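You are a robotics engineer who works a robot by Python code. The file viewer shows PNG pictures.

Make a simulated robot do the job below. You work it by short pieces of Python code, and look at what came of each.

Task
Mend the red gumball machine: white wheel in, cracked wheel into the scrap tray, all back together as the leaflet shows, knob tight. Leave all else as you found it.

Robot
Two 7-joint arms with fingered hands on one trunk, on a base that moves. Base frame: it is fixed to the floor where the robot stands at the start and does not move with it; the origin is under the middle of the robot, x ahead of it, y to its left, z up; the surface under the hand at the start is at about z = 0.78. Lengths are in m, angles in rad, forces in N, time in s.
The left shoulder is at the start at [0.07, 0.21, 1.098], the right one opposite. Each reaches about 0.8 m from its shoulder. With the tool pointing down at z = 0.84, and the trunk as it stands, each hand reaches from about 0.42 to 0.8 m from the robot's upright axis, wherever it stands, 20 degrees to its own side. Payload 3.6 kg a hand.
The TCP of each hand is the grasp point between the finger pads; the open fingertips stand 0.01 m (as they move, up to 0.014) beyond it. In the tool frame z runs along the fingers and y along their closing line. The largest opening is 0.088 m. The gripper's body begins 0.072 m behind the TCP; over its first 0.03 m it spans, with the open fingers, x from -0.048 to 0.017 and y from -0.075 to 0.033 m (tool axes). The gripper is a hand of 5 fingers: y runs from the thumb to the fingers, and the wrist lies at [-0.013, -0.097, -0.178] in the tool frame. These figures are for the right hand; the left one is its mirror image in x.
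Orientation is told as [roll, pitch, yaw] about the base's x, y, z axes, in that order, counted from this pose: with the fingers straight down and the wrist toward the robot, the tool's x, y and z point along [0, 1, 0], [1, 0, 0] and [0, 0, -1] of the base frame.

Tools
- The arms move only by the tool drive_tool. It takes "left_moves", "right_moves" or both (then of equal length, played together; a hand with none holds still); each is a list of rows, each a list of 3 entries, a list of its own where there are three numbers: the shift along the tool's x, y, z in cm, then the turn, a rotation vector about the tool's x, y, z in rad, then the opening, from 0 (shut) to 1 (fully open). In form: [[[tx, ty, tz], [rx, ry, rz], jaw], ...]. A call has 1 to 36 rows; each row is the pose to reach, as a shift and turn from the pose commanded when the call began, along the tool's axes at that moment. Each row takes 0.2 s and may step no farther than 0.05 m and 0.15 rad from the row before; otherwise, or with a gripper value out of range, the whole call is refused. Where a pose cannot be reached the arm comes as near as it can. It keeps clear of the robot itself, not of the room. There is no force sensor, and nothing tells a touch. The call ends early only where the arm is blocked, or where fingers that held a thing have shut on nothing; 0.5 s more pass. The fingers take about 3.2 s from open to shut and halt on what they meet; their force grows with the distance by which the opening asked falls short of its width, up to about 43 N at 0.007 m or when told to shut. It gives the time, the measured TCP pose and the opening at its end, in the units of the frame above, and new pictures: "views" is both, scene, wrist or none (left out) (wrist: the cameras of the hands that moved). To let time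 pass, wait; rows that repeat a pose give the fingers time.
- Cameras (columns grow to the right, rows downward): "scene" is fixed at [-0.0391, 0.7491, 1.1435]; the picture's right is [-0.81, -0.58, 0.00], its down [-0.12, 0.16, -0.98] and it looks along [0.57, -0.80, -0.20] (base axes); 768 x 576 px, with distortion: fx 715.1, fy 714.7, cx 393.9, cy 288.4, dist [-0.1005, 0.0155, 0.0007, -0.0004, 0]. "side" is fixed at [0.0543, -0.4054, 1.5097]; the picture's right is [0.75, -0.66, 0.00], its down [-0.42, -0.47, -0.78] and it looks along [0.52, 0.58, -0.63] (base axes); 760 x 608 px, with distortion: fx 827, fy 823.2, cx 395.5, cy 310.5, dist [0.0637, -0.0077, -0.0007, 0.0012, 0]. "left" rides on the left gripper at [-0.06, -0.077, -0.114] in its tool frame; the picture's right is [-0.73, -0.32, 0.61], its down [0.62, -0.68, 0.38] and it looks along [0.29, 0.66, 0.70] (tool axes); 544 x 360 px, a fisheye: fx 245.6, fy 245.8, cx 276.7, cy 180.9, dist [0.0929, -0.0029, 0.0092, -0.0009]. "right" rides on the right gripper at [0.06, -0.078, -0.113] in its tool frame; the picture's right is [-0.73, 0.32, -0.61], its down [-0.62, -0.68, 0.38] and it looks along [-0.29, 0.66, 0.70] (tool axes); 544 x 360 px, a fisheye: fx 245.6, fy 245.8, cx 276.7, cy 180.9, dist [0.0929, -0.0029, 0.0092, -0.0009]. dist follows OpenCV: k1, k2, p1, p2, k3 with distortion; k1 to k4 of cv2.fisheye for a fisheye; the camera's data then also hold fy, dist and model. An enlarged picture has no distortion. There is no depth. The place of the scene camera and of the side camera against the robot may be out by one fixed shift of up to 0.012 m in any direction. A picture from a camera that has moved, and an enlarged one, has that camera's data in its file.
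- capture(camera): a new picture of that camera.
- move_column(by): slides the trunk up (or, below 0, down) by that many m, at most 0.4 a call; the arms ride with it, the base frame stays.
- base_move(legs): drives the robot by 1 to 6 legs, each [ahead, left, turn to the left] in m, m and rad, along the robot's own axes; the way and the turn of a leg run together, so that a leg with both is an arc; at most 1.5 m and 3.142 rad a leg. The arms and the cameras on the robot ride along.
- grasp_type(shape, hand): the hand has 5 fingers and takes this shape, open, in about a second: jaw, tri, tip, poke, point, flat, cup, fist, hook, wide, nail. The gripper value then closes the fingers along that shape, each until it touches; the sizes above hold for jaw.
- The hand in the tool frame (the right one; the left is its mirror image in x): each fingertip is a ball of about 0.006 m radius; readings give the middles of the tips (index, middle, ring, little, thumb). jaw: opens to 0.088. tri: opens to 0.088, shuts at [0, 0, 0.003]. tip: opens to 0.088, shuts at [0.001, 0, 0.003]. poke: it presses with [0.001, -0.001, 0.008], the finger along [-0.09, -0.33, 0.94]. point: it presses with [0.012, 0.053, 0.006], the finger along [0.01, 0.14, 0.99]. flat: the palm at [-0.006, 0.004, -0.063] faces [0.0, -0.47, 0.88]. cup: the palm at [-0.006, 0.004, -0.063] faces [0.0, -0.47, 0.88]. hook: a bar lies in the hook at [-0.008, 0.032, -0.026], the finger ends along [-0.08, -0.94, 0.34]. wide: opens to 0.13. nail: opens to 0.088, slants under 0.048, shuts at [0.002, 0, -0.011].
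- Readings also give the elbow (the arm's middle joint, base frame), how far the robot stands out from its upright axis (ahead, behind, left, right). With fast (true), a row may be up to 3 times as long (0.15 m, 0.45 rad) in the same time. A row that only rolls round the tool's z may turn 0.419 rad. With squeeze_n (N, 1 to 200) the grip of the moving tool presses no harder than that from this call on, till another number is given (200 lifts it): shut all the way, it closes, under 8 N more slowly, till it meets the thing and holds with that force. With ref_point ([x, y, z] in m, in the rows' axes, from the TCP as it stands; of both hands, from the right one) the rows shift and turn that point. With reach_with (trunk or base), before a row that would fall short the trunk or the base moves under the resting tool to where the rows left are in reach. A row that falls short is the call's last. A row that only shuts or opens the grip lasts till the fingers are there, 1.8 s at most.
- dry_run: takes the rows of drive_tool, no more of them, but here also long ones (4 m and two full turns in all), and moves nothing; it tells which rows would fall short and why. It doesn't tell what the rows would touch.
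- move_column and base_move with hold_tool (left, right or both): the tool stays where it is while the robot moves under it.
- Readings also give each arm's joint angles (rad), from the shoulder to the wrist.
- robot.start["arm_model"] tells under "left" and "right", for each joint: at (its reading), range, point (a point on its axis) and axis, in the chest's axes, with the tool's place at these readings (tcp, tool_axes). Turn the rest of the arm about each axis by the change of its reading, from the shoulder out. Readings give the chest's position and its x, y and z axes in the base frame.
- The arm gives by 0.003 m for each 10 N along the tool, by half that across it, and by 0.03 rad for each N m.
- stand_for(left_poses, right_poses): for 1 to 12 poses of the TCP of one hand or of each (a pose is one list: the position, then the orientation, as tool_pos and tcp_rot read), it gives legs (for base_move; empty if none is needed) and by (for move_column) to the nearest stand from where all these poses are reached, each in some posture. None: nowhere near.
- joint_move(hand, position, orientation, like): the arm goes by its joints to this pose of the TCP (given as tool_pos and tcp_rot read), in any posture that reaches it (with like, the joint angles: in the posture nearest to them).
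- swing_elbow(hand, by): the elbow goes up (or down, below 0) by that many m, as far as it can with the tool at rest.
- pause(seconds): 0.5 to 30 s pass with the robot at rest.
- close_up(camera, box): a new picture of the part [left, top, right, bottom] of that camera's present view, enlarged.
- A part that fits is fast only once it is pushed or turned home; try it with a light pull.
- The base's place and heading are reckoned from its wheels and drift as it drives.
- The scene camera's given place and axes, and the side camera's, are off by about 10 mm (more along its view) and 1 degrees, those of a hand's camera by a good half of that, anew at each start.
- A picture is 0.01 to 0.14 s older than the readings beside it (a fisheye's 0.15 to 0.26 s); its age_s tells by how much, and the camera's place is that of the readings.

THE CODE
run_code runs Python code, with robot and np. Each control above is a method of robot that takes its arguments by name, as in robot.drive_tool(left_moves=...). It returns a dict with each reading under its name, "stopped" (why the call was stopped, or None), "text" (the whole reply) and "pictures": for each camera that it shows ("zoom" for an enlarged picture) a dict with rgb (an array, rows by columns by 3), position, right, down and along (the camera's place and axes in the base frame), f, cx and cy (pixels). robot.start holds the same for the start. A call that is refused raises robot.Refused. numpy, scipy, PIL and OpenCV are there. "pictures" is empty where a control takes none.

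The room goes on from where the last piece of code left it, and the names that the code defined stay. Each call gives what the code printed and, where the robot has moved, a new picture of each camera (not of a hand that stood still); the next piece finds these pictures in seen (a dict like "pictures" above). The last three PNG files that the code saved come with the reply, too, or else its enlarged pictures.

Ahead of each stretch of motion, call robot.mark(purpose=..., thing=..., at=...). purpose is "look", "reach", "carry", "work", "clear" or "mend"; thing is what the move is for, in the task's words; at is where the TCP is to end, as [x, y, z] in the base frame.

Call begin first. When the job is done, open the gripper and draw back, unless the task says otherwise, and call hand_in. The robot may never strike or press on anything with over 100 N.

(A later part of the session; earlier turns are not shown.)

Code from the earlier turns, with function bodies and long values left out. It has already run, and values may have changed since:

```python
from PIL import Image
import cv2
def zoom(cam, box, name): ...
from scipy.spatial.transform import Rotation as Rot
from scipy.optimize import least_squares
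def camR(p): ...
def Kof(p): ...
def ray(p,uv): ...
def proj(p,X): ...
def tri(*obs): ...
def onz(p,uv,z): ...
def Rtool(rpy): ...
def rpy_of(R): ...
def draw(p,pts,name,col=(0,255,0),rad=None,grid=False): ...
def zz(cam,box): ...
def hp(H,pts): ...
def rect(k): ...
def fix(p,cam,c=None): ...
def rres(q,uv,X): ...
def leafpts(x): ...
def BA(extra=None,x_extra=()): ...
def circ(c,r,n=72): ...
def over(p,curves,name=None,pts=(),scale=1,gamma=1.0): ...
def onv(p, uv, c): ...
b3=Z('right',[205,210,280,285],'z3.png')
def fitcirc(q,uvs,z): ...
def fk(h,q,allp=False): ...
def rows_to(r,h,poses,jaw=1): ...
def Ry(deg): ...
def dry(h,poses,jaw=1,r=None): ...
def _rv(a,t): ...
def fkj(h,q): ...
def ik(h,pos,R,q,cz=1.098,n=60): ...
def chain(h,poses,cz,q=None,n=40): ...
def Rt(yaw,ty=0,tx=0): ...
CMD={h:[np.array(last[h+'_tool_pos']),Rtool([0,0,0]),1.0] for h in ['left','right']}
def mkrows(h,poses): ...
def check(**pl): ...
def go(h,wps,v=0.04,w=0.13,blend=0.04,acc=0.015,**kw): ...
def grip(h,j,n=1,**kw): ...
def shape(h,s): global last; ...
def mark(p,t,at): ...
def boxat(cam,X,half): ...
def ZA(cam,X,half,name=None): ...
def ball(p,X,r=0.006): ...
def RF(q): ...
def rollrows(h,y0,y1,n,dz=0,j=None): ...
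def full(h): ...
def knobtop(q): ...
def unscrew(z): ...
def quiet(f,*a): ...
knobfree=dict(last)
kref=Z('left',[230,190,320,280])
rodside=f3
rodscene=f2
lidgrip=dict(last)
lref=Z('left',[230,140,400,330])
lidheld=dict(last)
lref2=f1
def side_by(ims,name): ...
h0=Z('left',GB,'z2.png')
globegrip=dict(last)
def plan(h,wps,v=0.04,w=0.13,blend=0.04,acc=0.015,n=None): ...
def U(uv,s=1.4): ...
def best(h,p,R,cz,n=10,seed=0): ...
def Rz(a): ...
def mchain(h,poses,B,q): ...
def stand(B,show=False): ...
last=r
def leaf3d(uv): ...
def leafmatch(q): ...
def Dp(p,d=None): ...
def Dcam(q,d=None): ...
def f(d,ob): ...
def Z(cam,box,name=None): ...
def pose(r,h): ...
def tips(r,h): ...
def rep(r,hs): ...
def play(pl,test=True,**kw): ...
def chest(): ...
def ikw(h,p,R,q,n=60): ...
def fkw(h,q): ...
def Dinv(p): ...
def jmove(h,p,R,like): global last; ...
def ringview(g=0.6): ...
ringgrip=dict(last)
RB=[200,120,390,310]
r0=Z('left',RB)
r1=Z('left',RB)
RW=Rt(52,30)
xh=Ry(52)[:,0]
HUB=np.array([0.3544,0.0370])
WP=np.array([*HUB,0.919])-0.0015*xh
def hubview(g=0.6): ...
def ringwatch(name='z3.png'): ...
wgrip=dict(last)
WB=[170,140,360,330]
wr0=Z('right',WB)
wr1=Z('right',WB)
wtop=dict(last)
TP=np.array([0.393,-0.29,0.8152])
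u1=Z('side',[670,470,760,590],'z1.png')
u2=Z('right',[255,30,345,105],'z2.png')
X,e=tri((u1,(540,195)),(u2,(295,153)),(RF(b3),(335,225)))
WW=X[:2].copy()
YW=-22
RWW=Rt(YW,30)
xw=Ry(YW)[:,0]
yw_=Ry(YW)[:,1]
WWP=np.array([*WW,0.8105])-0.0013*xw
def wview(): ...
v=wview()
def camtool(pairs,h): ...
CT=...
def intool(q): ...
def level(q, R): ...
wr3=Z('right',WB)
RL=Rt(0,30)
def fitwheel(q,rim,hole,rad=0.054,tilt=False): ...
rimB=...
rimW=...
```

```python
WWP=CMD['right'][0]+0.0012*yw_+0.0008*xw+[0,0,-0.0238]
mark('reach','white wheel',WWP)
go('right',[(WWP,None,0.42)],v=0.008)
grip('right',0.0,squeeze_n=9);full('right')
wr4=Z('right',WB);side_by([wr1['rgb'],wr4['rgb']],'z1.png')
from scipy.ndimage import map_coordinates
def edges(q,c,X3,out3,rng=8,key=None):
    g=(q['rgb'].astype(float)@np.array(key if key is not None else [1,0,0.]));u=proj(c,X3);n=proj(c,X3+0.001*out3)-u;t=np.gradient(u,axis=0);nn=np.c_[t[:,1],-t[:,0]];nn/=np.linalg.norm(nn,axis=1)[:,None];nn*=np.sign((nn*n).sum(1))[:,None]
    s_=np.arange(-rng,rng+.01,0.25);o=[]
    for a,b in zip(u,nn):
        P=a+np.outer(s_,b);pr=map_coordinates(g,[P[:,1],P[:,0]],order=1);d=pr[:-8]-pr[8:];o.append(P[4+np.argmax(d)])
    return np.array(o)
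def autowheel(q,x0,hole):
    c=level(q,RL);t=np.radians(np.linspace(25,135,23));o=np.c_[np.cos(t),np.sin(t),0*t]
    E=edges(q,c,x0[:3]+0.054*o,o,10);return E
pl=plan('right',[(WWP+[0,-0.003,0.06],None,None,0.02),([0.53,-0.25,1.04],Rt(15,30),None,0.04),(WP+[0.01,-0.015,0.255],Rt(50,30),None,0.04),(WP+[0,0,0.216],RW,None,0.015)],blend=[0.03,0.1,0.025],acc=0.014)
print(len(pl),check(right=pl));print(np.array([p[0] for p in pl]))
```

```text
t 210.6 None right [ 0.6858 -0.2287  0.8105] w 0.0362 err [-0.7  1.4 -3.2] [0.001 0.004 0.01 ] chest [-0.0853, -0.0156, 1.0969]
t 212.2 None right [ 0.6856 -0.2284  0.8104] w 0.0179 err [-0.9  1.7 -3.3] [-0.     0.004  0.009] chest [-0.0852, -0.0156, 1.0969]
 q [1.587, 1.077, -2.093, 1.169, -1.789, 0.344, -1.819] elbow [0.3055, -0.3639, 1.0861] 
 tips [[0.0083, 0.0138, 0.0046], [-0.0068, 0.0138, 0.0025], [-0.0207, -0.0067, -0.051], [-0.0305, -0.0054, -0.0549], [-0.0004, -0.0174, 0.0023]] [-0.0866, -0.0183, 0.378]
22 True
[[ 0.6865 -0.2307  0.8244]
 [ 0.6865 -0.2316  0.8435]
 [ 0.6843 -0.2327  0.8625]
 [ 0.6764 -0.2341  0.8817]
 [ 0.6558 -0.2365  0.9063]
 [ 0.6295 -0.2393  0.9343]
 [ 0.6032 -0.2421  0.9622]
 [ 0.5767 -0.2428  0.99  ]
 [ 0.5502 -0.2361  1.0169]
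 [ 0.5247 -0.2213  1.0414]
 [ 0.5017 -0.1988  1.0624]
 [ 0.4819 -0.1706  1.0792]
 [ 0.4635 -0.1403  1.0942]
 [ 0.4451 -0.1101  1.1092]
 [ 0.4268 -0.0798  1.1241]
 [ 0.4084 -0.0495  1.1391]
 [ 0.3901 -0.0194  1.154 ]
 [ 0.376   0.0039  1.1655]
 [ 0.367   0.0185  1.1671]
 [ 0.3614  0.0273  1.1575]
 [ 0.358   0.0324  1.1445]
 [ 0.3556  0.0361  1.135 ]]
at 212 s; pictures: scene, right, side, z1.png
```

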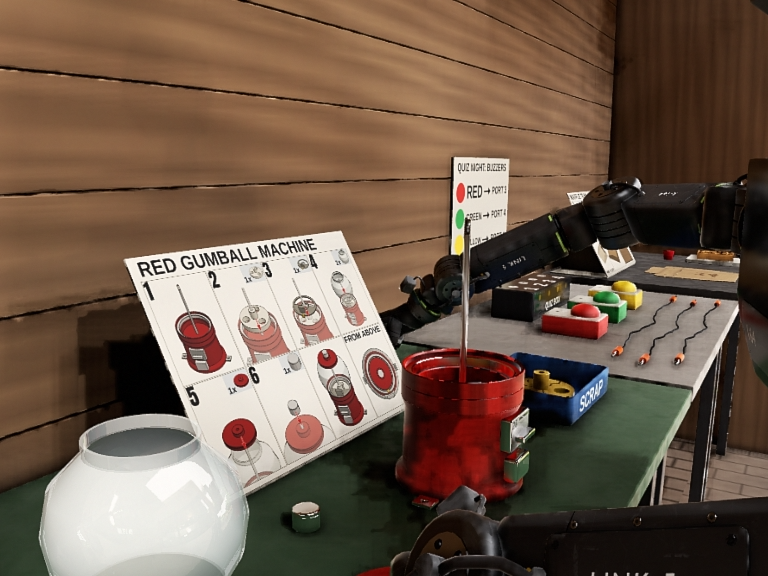

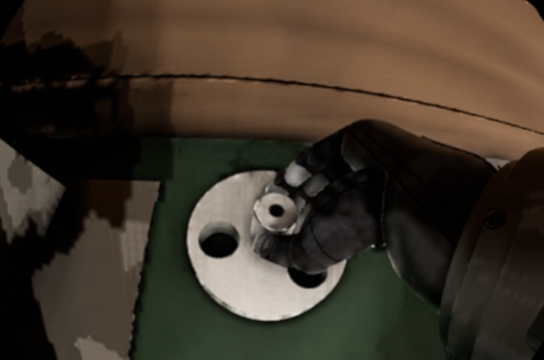

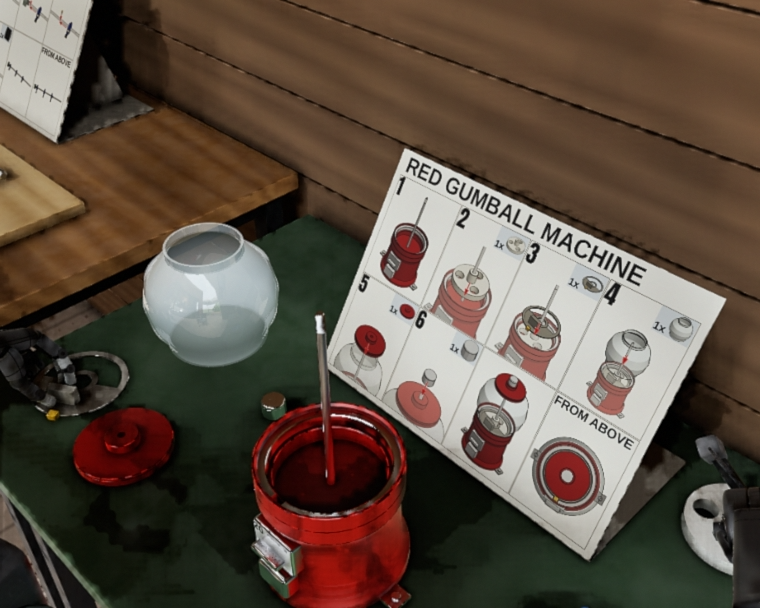

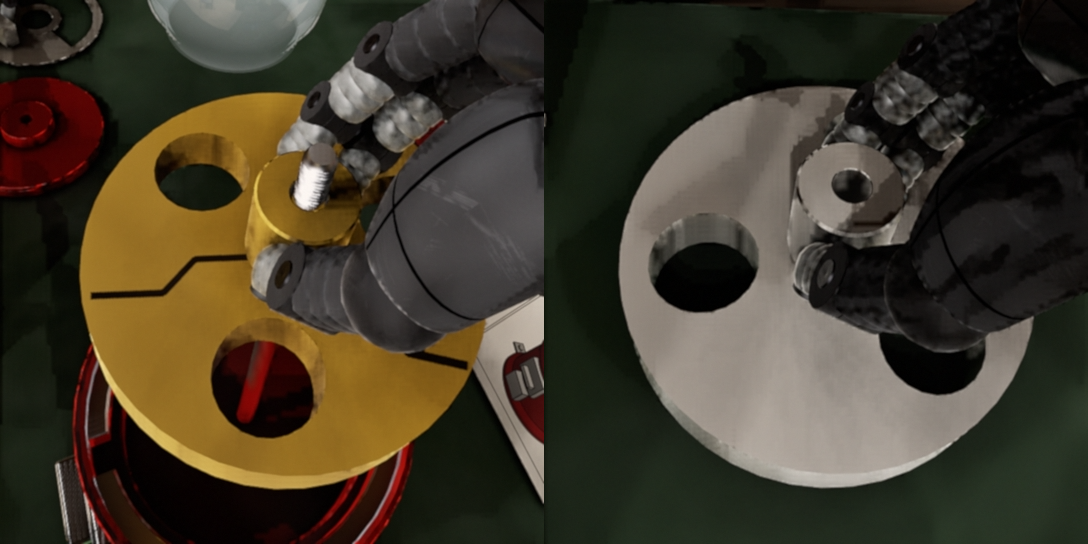

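```python
mark('carry','white wheel',WP)
play({'right':pl});full('right')
wr5=Z('right',WB);side_by([wr4['rgb'],wr5['rgb']],'z1.png')
ROD=tri((rodside,(366,146)),(rodscene,(367,179)));print(ROD);ROD=ROD[0]
s1=Z('scene',[410,165,530,250],'z2.png');s2=Z('side',[245,235,395,375],'z3.png')
```

```text
t 217.8 None right [0.3555 0.0348 1.1375] w 0.0184 err [-0.  -1.3  2.5] [ 0.003  0.005 -0.   ] chest [-0.0857, -0.0151, 1.0974]
 q [2.168, 1.054, -1.667, 1.974, -0.993, 1.04, -2.546] elbow [0.2857, -0.3675, 1.1962] 
 tips [[0.0066, 0.0137, 0.0028], [-0.0074, 0.014, 0.0029], [-0.0206, -0.0033, -0.055], [-0.0308, -0.0036, -0.0591], [-0.0005, -0.0181, 0.0011]] [-0.0866, -0.0183, 0.378]
(array([0.3544, 0.0375, 1.0957]), [0.0, 0.0])
at 218 s; pictures: scene, right, side, z1.png, z2.png, z3.png
```

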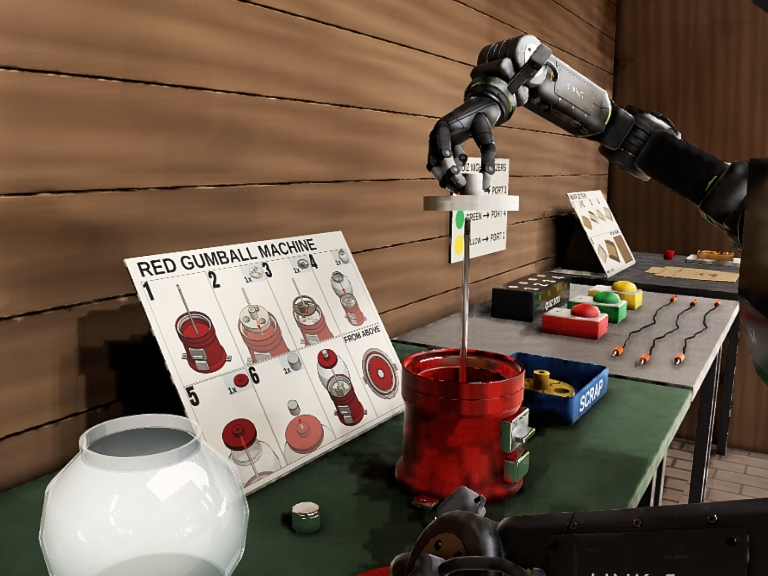

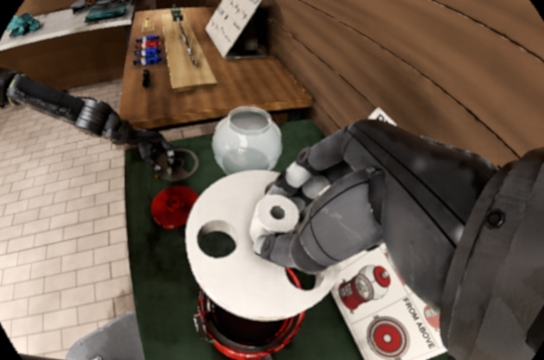

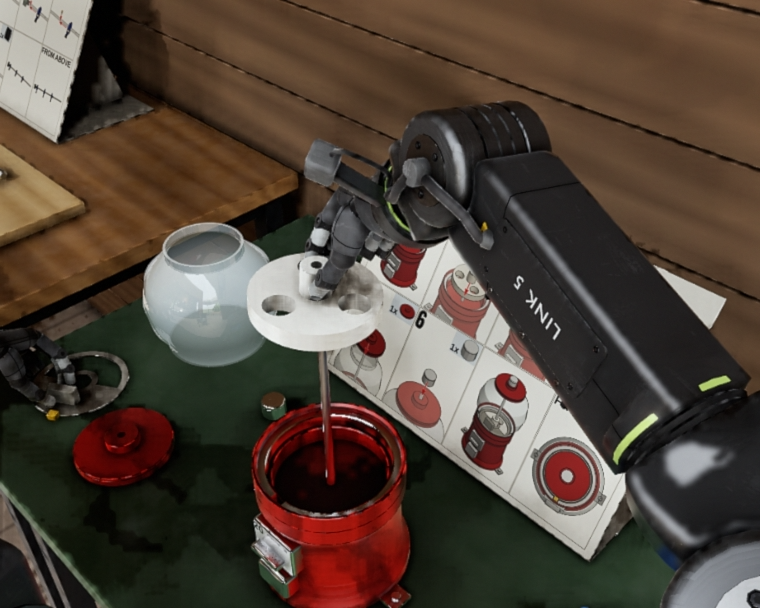

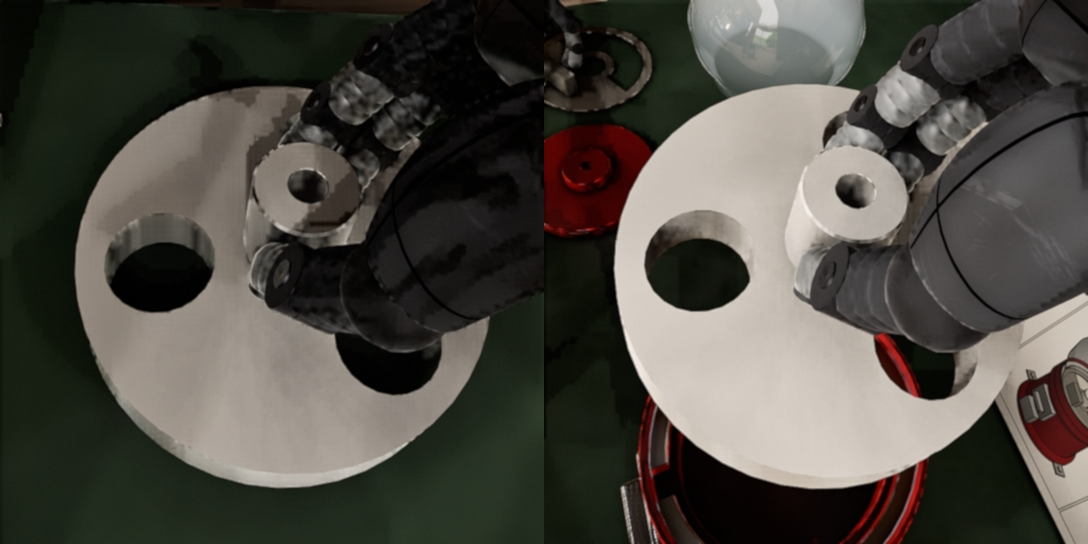

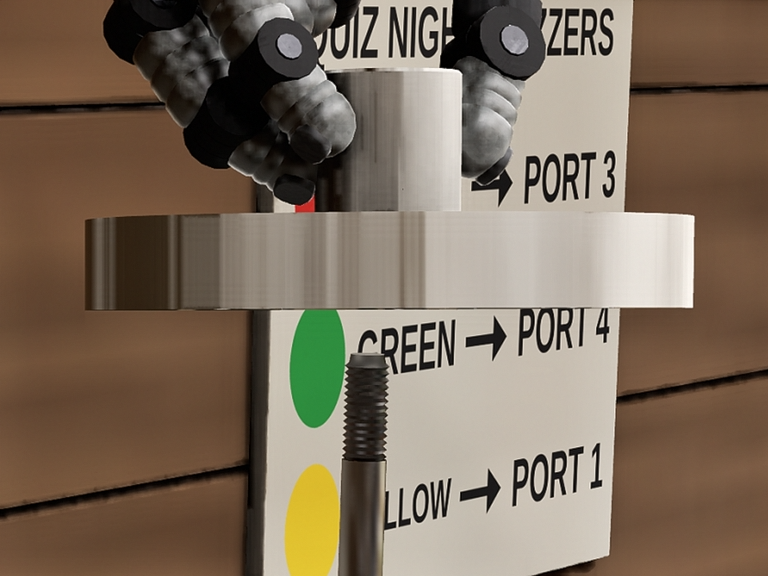

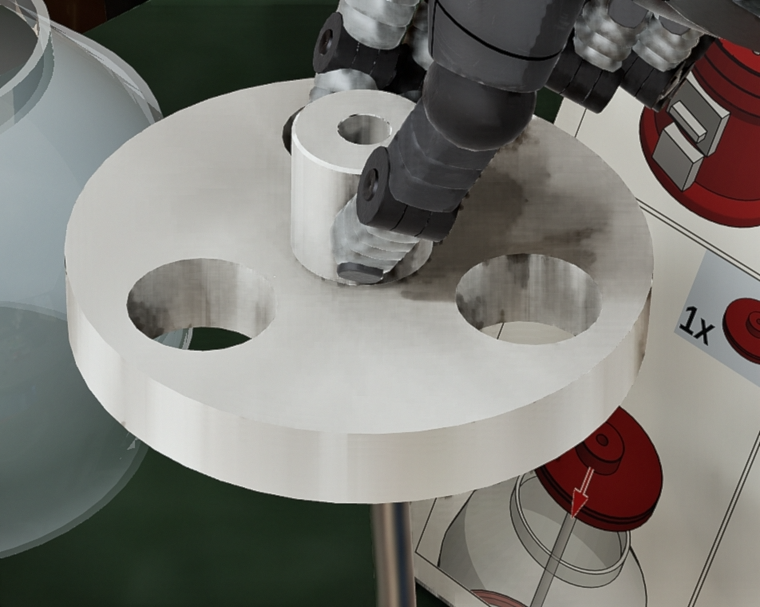

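```python
def fitaxis(circs,pts,x0,extra=None):
    # circs: (pic,[uv],height along axis,radius); pts: (pic,uv,height)
    t=np.linspace(0,2*np.pi,721)
    def f(x):
        n=np.array([x[3],x[4],1.]);n/=np.linalg.norm(n);a=np.cross(n,[0,1,0]);a/=np.linalg.norm(a);b=np.cross(n,a);r=[]
        for q,uvs,h,rad in circs:
            if callable(h): h=h(x)
            if callable(rad): rad=rad(x)
            C=proj(q,x[:3]+h*n+rad*(np.outer(np.cos(t),a)+np.outer(np.sin(t),b)));sc=((x[:3]-q['position'])@q['along'])/q['f']
            for uv in uvs:
                i=np.argmin(((C[:-1]-uv)**2).sum(1));e=C[i+1]-C[i];w=np.array(uv)-C[i];r.append(sc*(e[0]*w[1]-e[1]*w[0])/np.linalg.norm(e))
        for q,uv,h in pts:
            if callable(h): h=h(x)
            r+=list(1.5*np.array(rres(q,uv,x[:3]+h*n)))
        return np.array(r)
    so=least_squares(f,x0,x_scale=0.01,diff_step=None);return so.x,np.round(np.abs(so.fun).max(),4),np.round(so.fun.std(),4)
th=lambda x:x[5];ht=lambda x:x[5]+0.025;rd=lambda x:x[6]
x,e1_,e2_=fitaxis([(s2,[(65,250),(85,182),(150,123),(240,90),(305,79),(550,122),(620,176),(654,255),(615,345),(520,407),(360,434),(220,413),(120,357)],th,rd),
 (s2,[(80,380),(140,445),(240,490),(360,504),(480,487),(580,440),(630,385)],0,rd),
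 (s1,[(150,309),(300,309),(450,308),(600,308)],0,rd),(s1,[(200,214),(390,212),(600,212)],th,rd)],
 [(s2,(365,129),ht),(s1,(389.5,308),0),(s1,(390,217),th)],[0.353,0.037,1.104,0.03,-0.05,0.016,0.054])
print(x,e1_,e2_,'offset from rod mm',(x[:3]-ROD)*1000,'tilt deg',np.degrees(x[3:5]))
wfit=x
```

```text
[ 0.3502  0.0374  1.1041  0.052  -0.043   0.0163  0.054 ] 0.0009 0.0003 offset from rod mm [-4.1647 -0.1131  8.4461] tilt deg [ 2.9814 -2.4611]
at 218 s; pictures: none, as the robot has not moved
```

```python
def align(h,x,tgt,frac=1.0):
    n=np.array([x[3],x[4],1.]);n/=np.linalg.norm(n);Q=Rot.from_rotvec(frac*np.cross(n,[0,0,1])).as_matrix()
    return np.array(tgt)+Q@(CMD[h][0]-x[:3]),Q@CMD[h][1]
p,R=align('right',wfit,ROD+[0,0,0.002],0.85);print(p)
go('right',[(p,R,None)],v=0.006)
s1=Z('scene',[410,165,530,250],'z2.png');s2=Z('side',[245,235,395,375],'z3.png')
for q,nm in((s1,'z2.png'),(s2,'z3.png')): over(q,[circ(ROD+[0,0,0.002],0.054),circ(ROD+[0,0,0.0183],0.054),circ(ROD+[0,0,0.0433],0.005)],nm)
```

```text
[0.3584 0.0373 1.1288]
t 218.6 None right [0.3589 0.0353 1.1298] w 0.0184 err [ 0.5 -2.   1. ] [0.003 0.005 0.005] chest [-0.0853, -0.0161, 1.0975]
at 219 s; pictures: scene, right, side, z2.png, z3.png
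```

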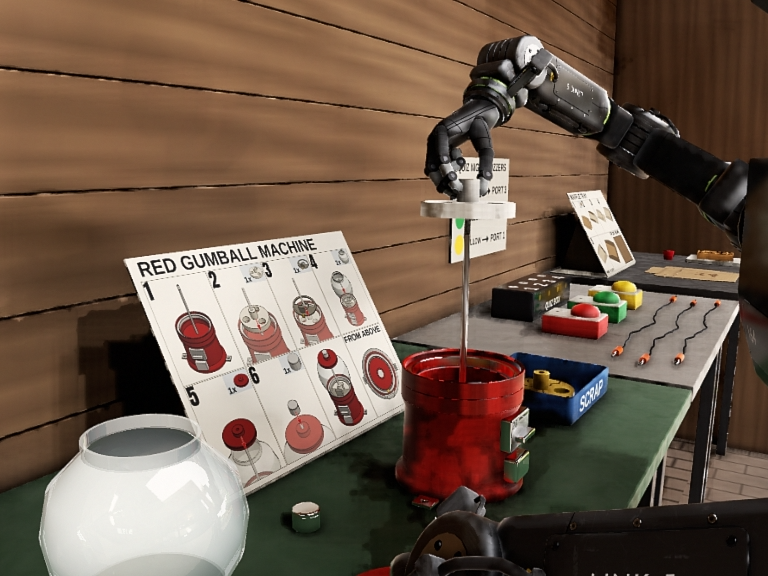

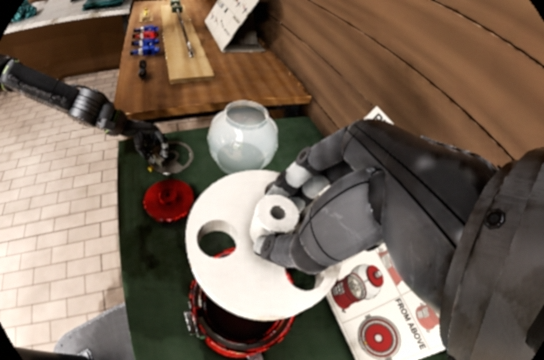

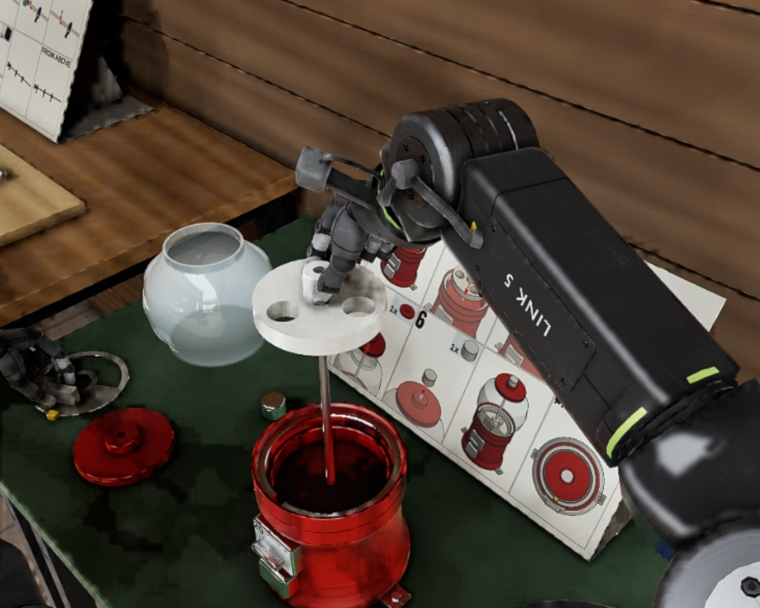

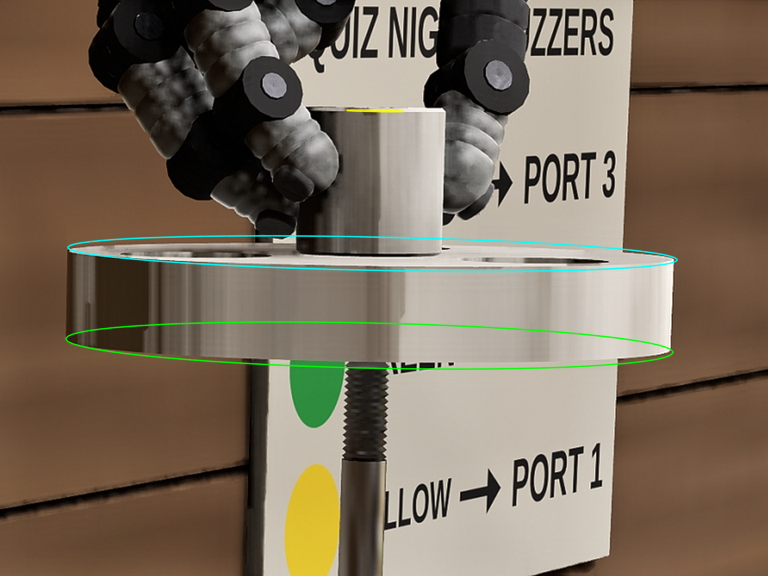

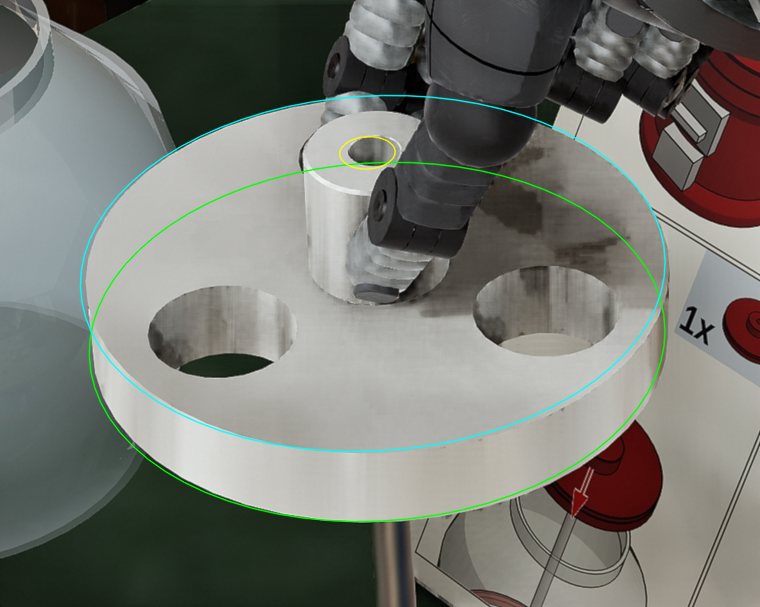

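```python
go('right',[(CMD['right'][0]+[-0.0003,0.0003,-0.013],None,None)],v=0.005)
s1=Z('scene',[410,165,530,250]);s2=Z('side',[245,235,395,375])
for q,nm in((s1,'z2.png'),(s2,'z3.png')): over(q,[circ(ROD+[0,0,-0.011],0.054),circ(ROD+[0,0,0.0053],0.054),circ(ROD+[0,0,0.0303],0.005)],nm)
```

```text
t 219.6 None right [0.3581 0.0353 1.1164] w 0.0184 err [-0.  -2.3  0.6] [0.003 0.005 0.005] chest [-0.0853, -0.0162, 1.0975]
at 220 s; pictures: scene, right, side, z2.png, z3.png
```

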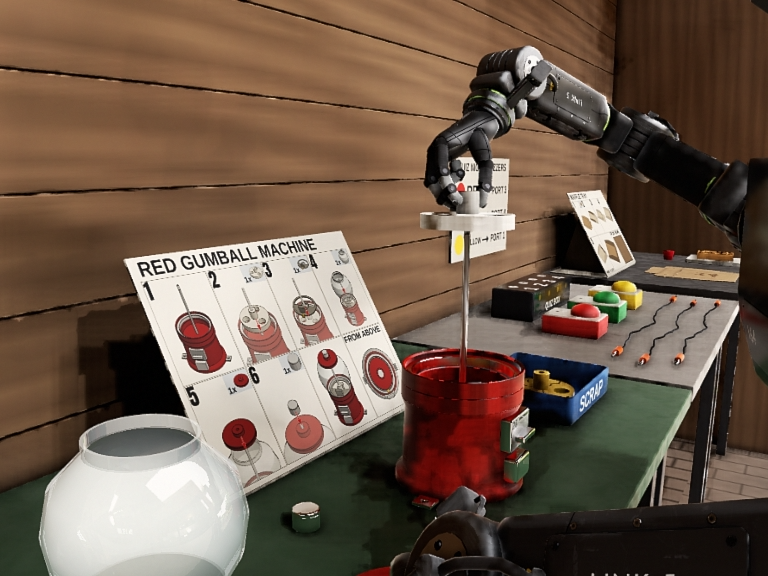

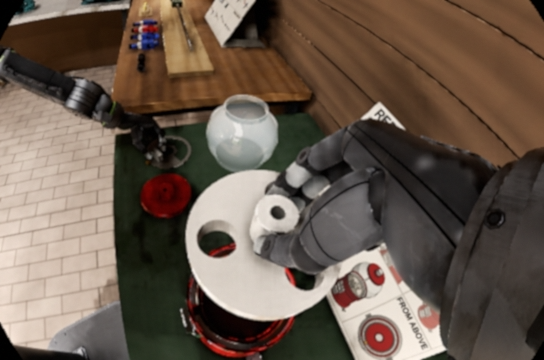

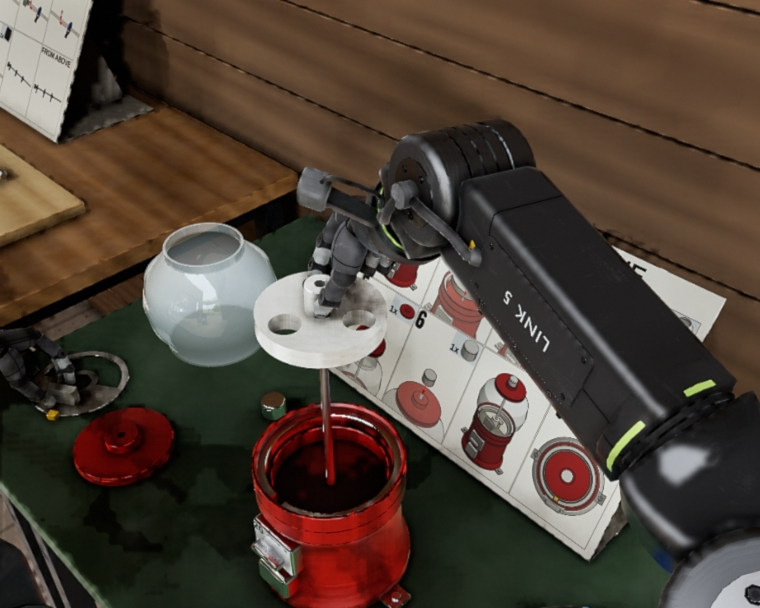

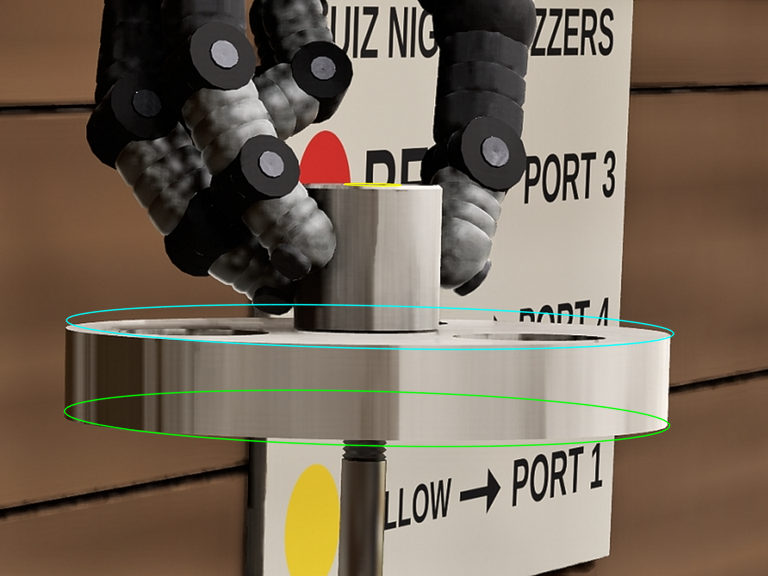

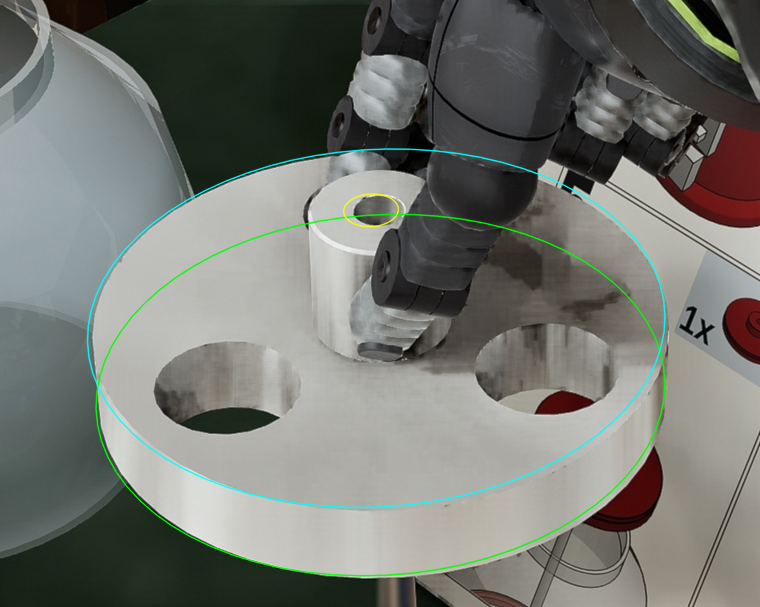

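```python
q=Z('right',[230,60,400,230]);L=np.array([ROD+[0,0,z] for z in np.linspace(0.03,0.13,20)])
q2=Z('side',[270,160,390,300])
side_by([over(q,[L-0.004*xh,L+0.004*xh],gamma=0.7),over(q2,[L-0.004*xh,L+0.004*xh],gamma=0.7)],'z1.png')
```

```text
at 220 s; pictures: z1.png
```

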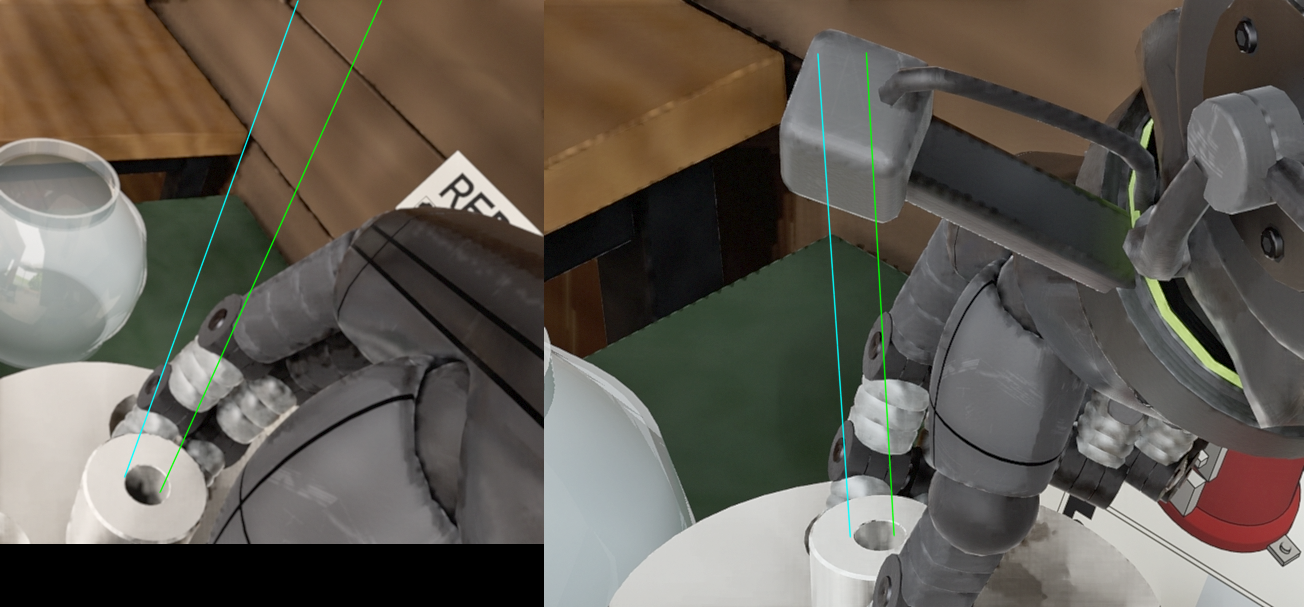

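```python
p=CMD['right'][0]+0.0007*xh
mark('carry','white wheel',[p[0],p[1],0.916])
go('right',[([p[0],p[1],1.08],None,None,0.008),([p[0],p[1]-0.0007,0.945],None,None,0.018),([p[0],p[1]-0.0007,0.916],None,None,0.007)],acc=0.006)
full('right')
wr6=Z('right',WB);side_by([wr5['rgb'],wr6['rgb']],'z3.png')
v=hubview(0.8)
```

```text
t 223.6 None right [0.3568 0.037  0.9169] w 0.0184 err [-0.8 -0.4  0.9] [0.003 0.005 0.005] chest [-0.0853, -0.0163, 1.0974]
 q [1.808, 1.114, -1.944, 2.18, -1.534, 0.604, -2.498] elbow [0.2995, -0.3732, 1.1253] 
 tips [[0.0066, 0.0137, 0.0028], [-0.0074, 0.014, 0.0029], [-0.0206, -0.0033, -0.055], [-0.0308, -0.0036, -0.0591], [-0.0003, -0.0169, 0.002]] [-0.0866, -0.0183, 0.378]
tips x,y,z [[ 0.0053  0.0151  0.9174]
 [-0.0071  0.0154  0.9109]
 [-0.0013 -0.0155  0.915 ]]
at 224 s; pictures: scene, right, side, z3.png, z1.png, z2.png
```

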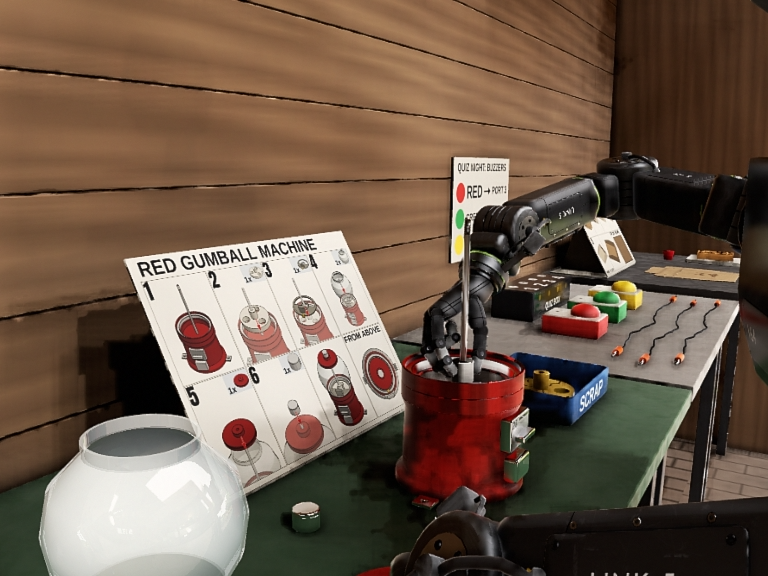

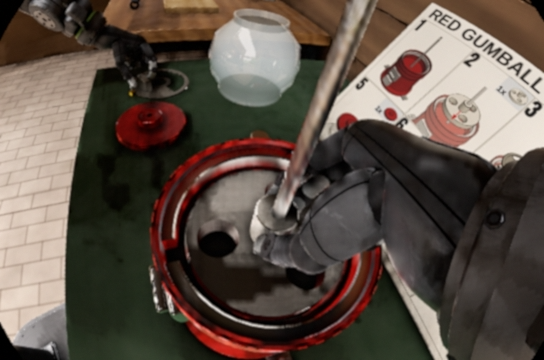

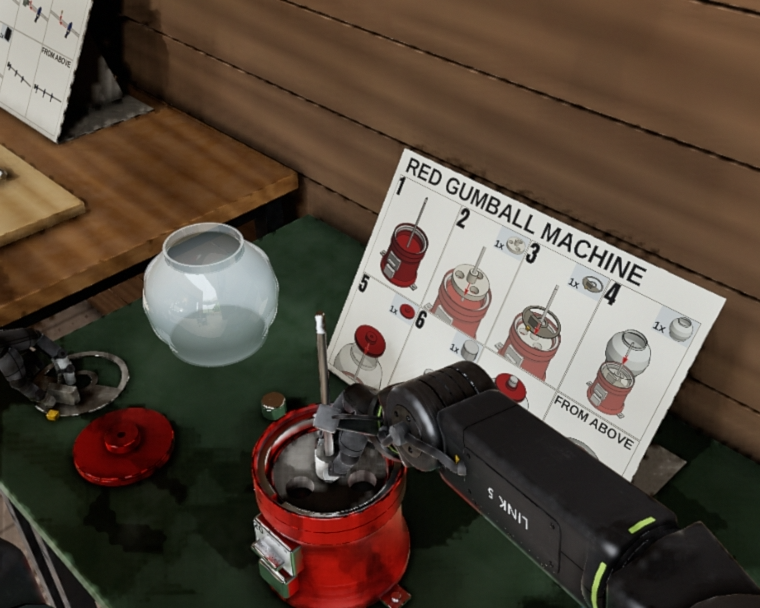

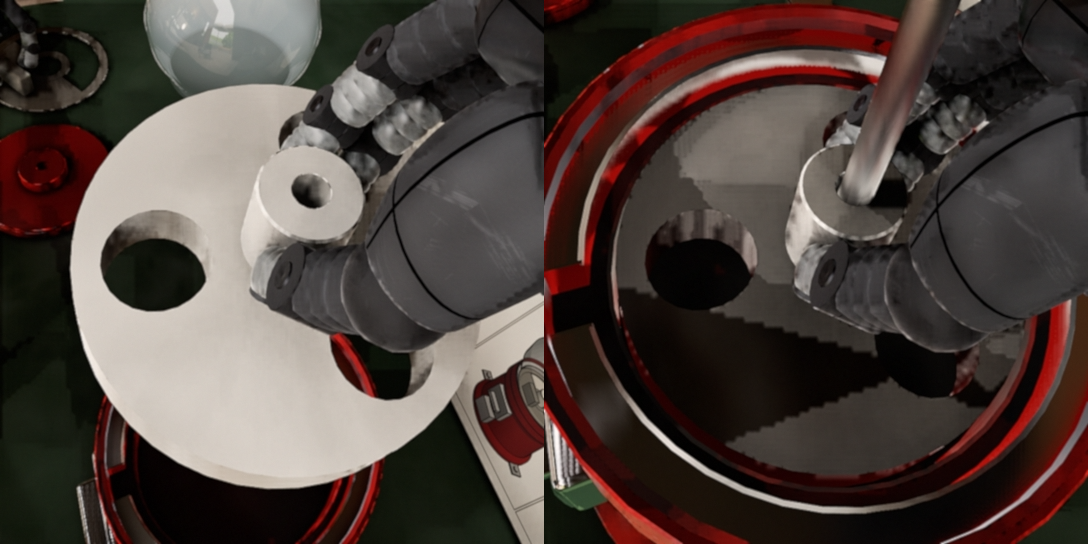

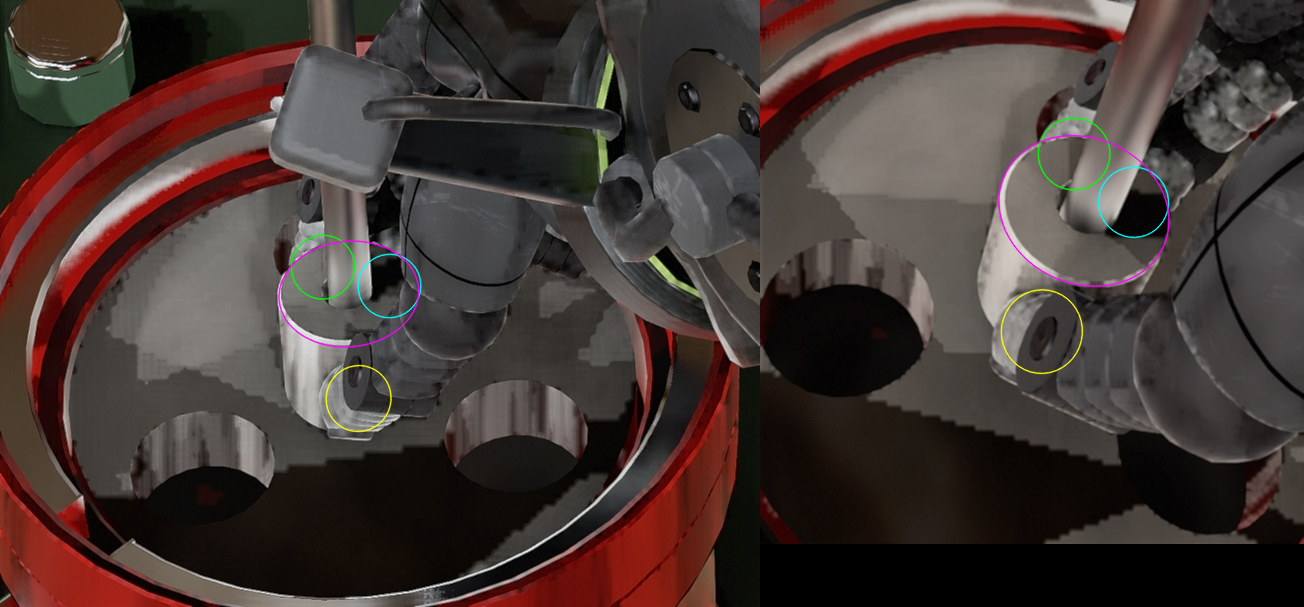

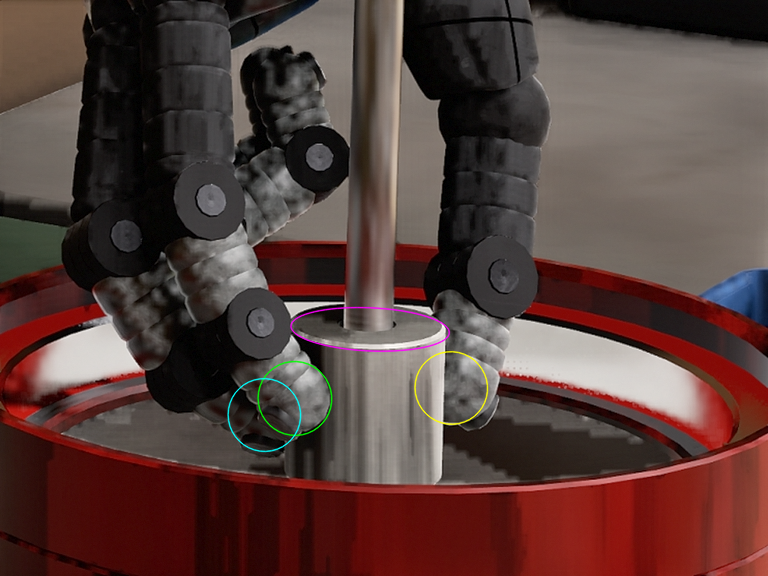

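```python
RPARK=np.array([0.46,-0.18,1.08])
mark('clear','white wheel',RPARK)
grip('right',0.46)
p=CMD['right'][0]
go('right',[(p+[0,0,0.06],None,None,0.018),(p-0.07*xh+[0,0,0.10],None,0.5),(RPARK,Rt(40,25),0.6)],blend=0.025)
w1=Z('side',[245,390,420,550]);over(w1,[circ([*HUB,0.9266],0.013),circ([*HUB,0.9016],0.054)],'z1.png',gamma=0.7)
r4=Z('left',RB);side_by([over(q,[],gamma=0.55,scale=1.5) for q in (r1,r4)],'z2.png')
r4s=Z('side',[10,335,140,430]);over(r4s,[ball(r4s,X) for X in tips(last,'left')[[0,1,4]]],'z3.png',gamma=0.55)
full('left')
```

```text
t 225.0 None right [0.3567 0.037  0.9168] w 0.0404 err [-0.9 -0.4  0.8] [0.003 0.005 0.005] chest [-0.0854, -0.0163, 1.0974]
t 228.0 None right [ 0.4594 -0.1807  1.0797] w 0.0518 err [-0.6 -0.7 -0.3] [0.006 0.002 0.011] chest [-0.0856, -0.0161, 1.0987]
 q [1.4, 1.485, -1.92, 2.072, 0.709, -0.403, 1.522] elbow [-0.1656, 0.5062, 1.0777] 
 tips [[-0.0062, 0.0185, 0.0046], [0.0072, 0.0175, 0.0043], [0.0209, -0.0067, -0.0461], [0.0318, -0.007, -0.0516], [0.0, -0.0183, 0.0032]] [-0.0866, -0.0183, 0.378]
at 228 s; pictures: scene, right, side, z1.png, z2.png, z3.png
```

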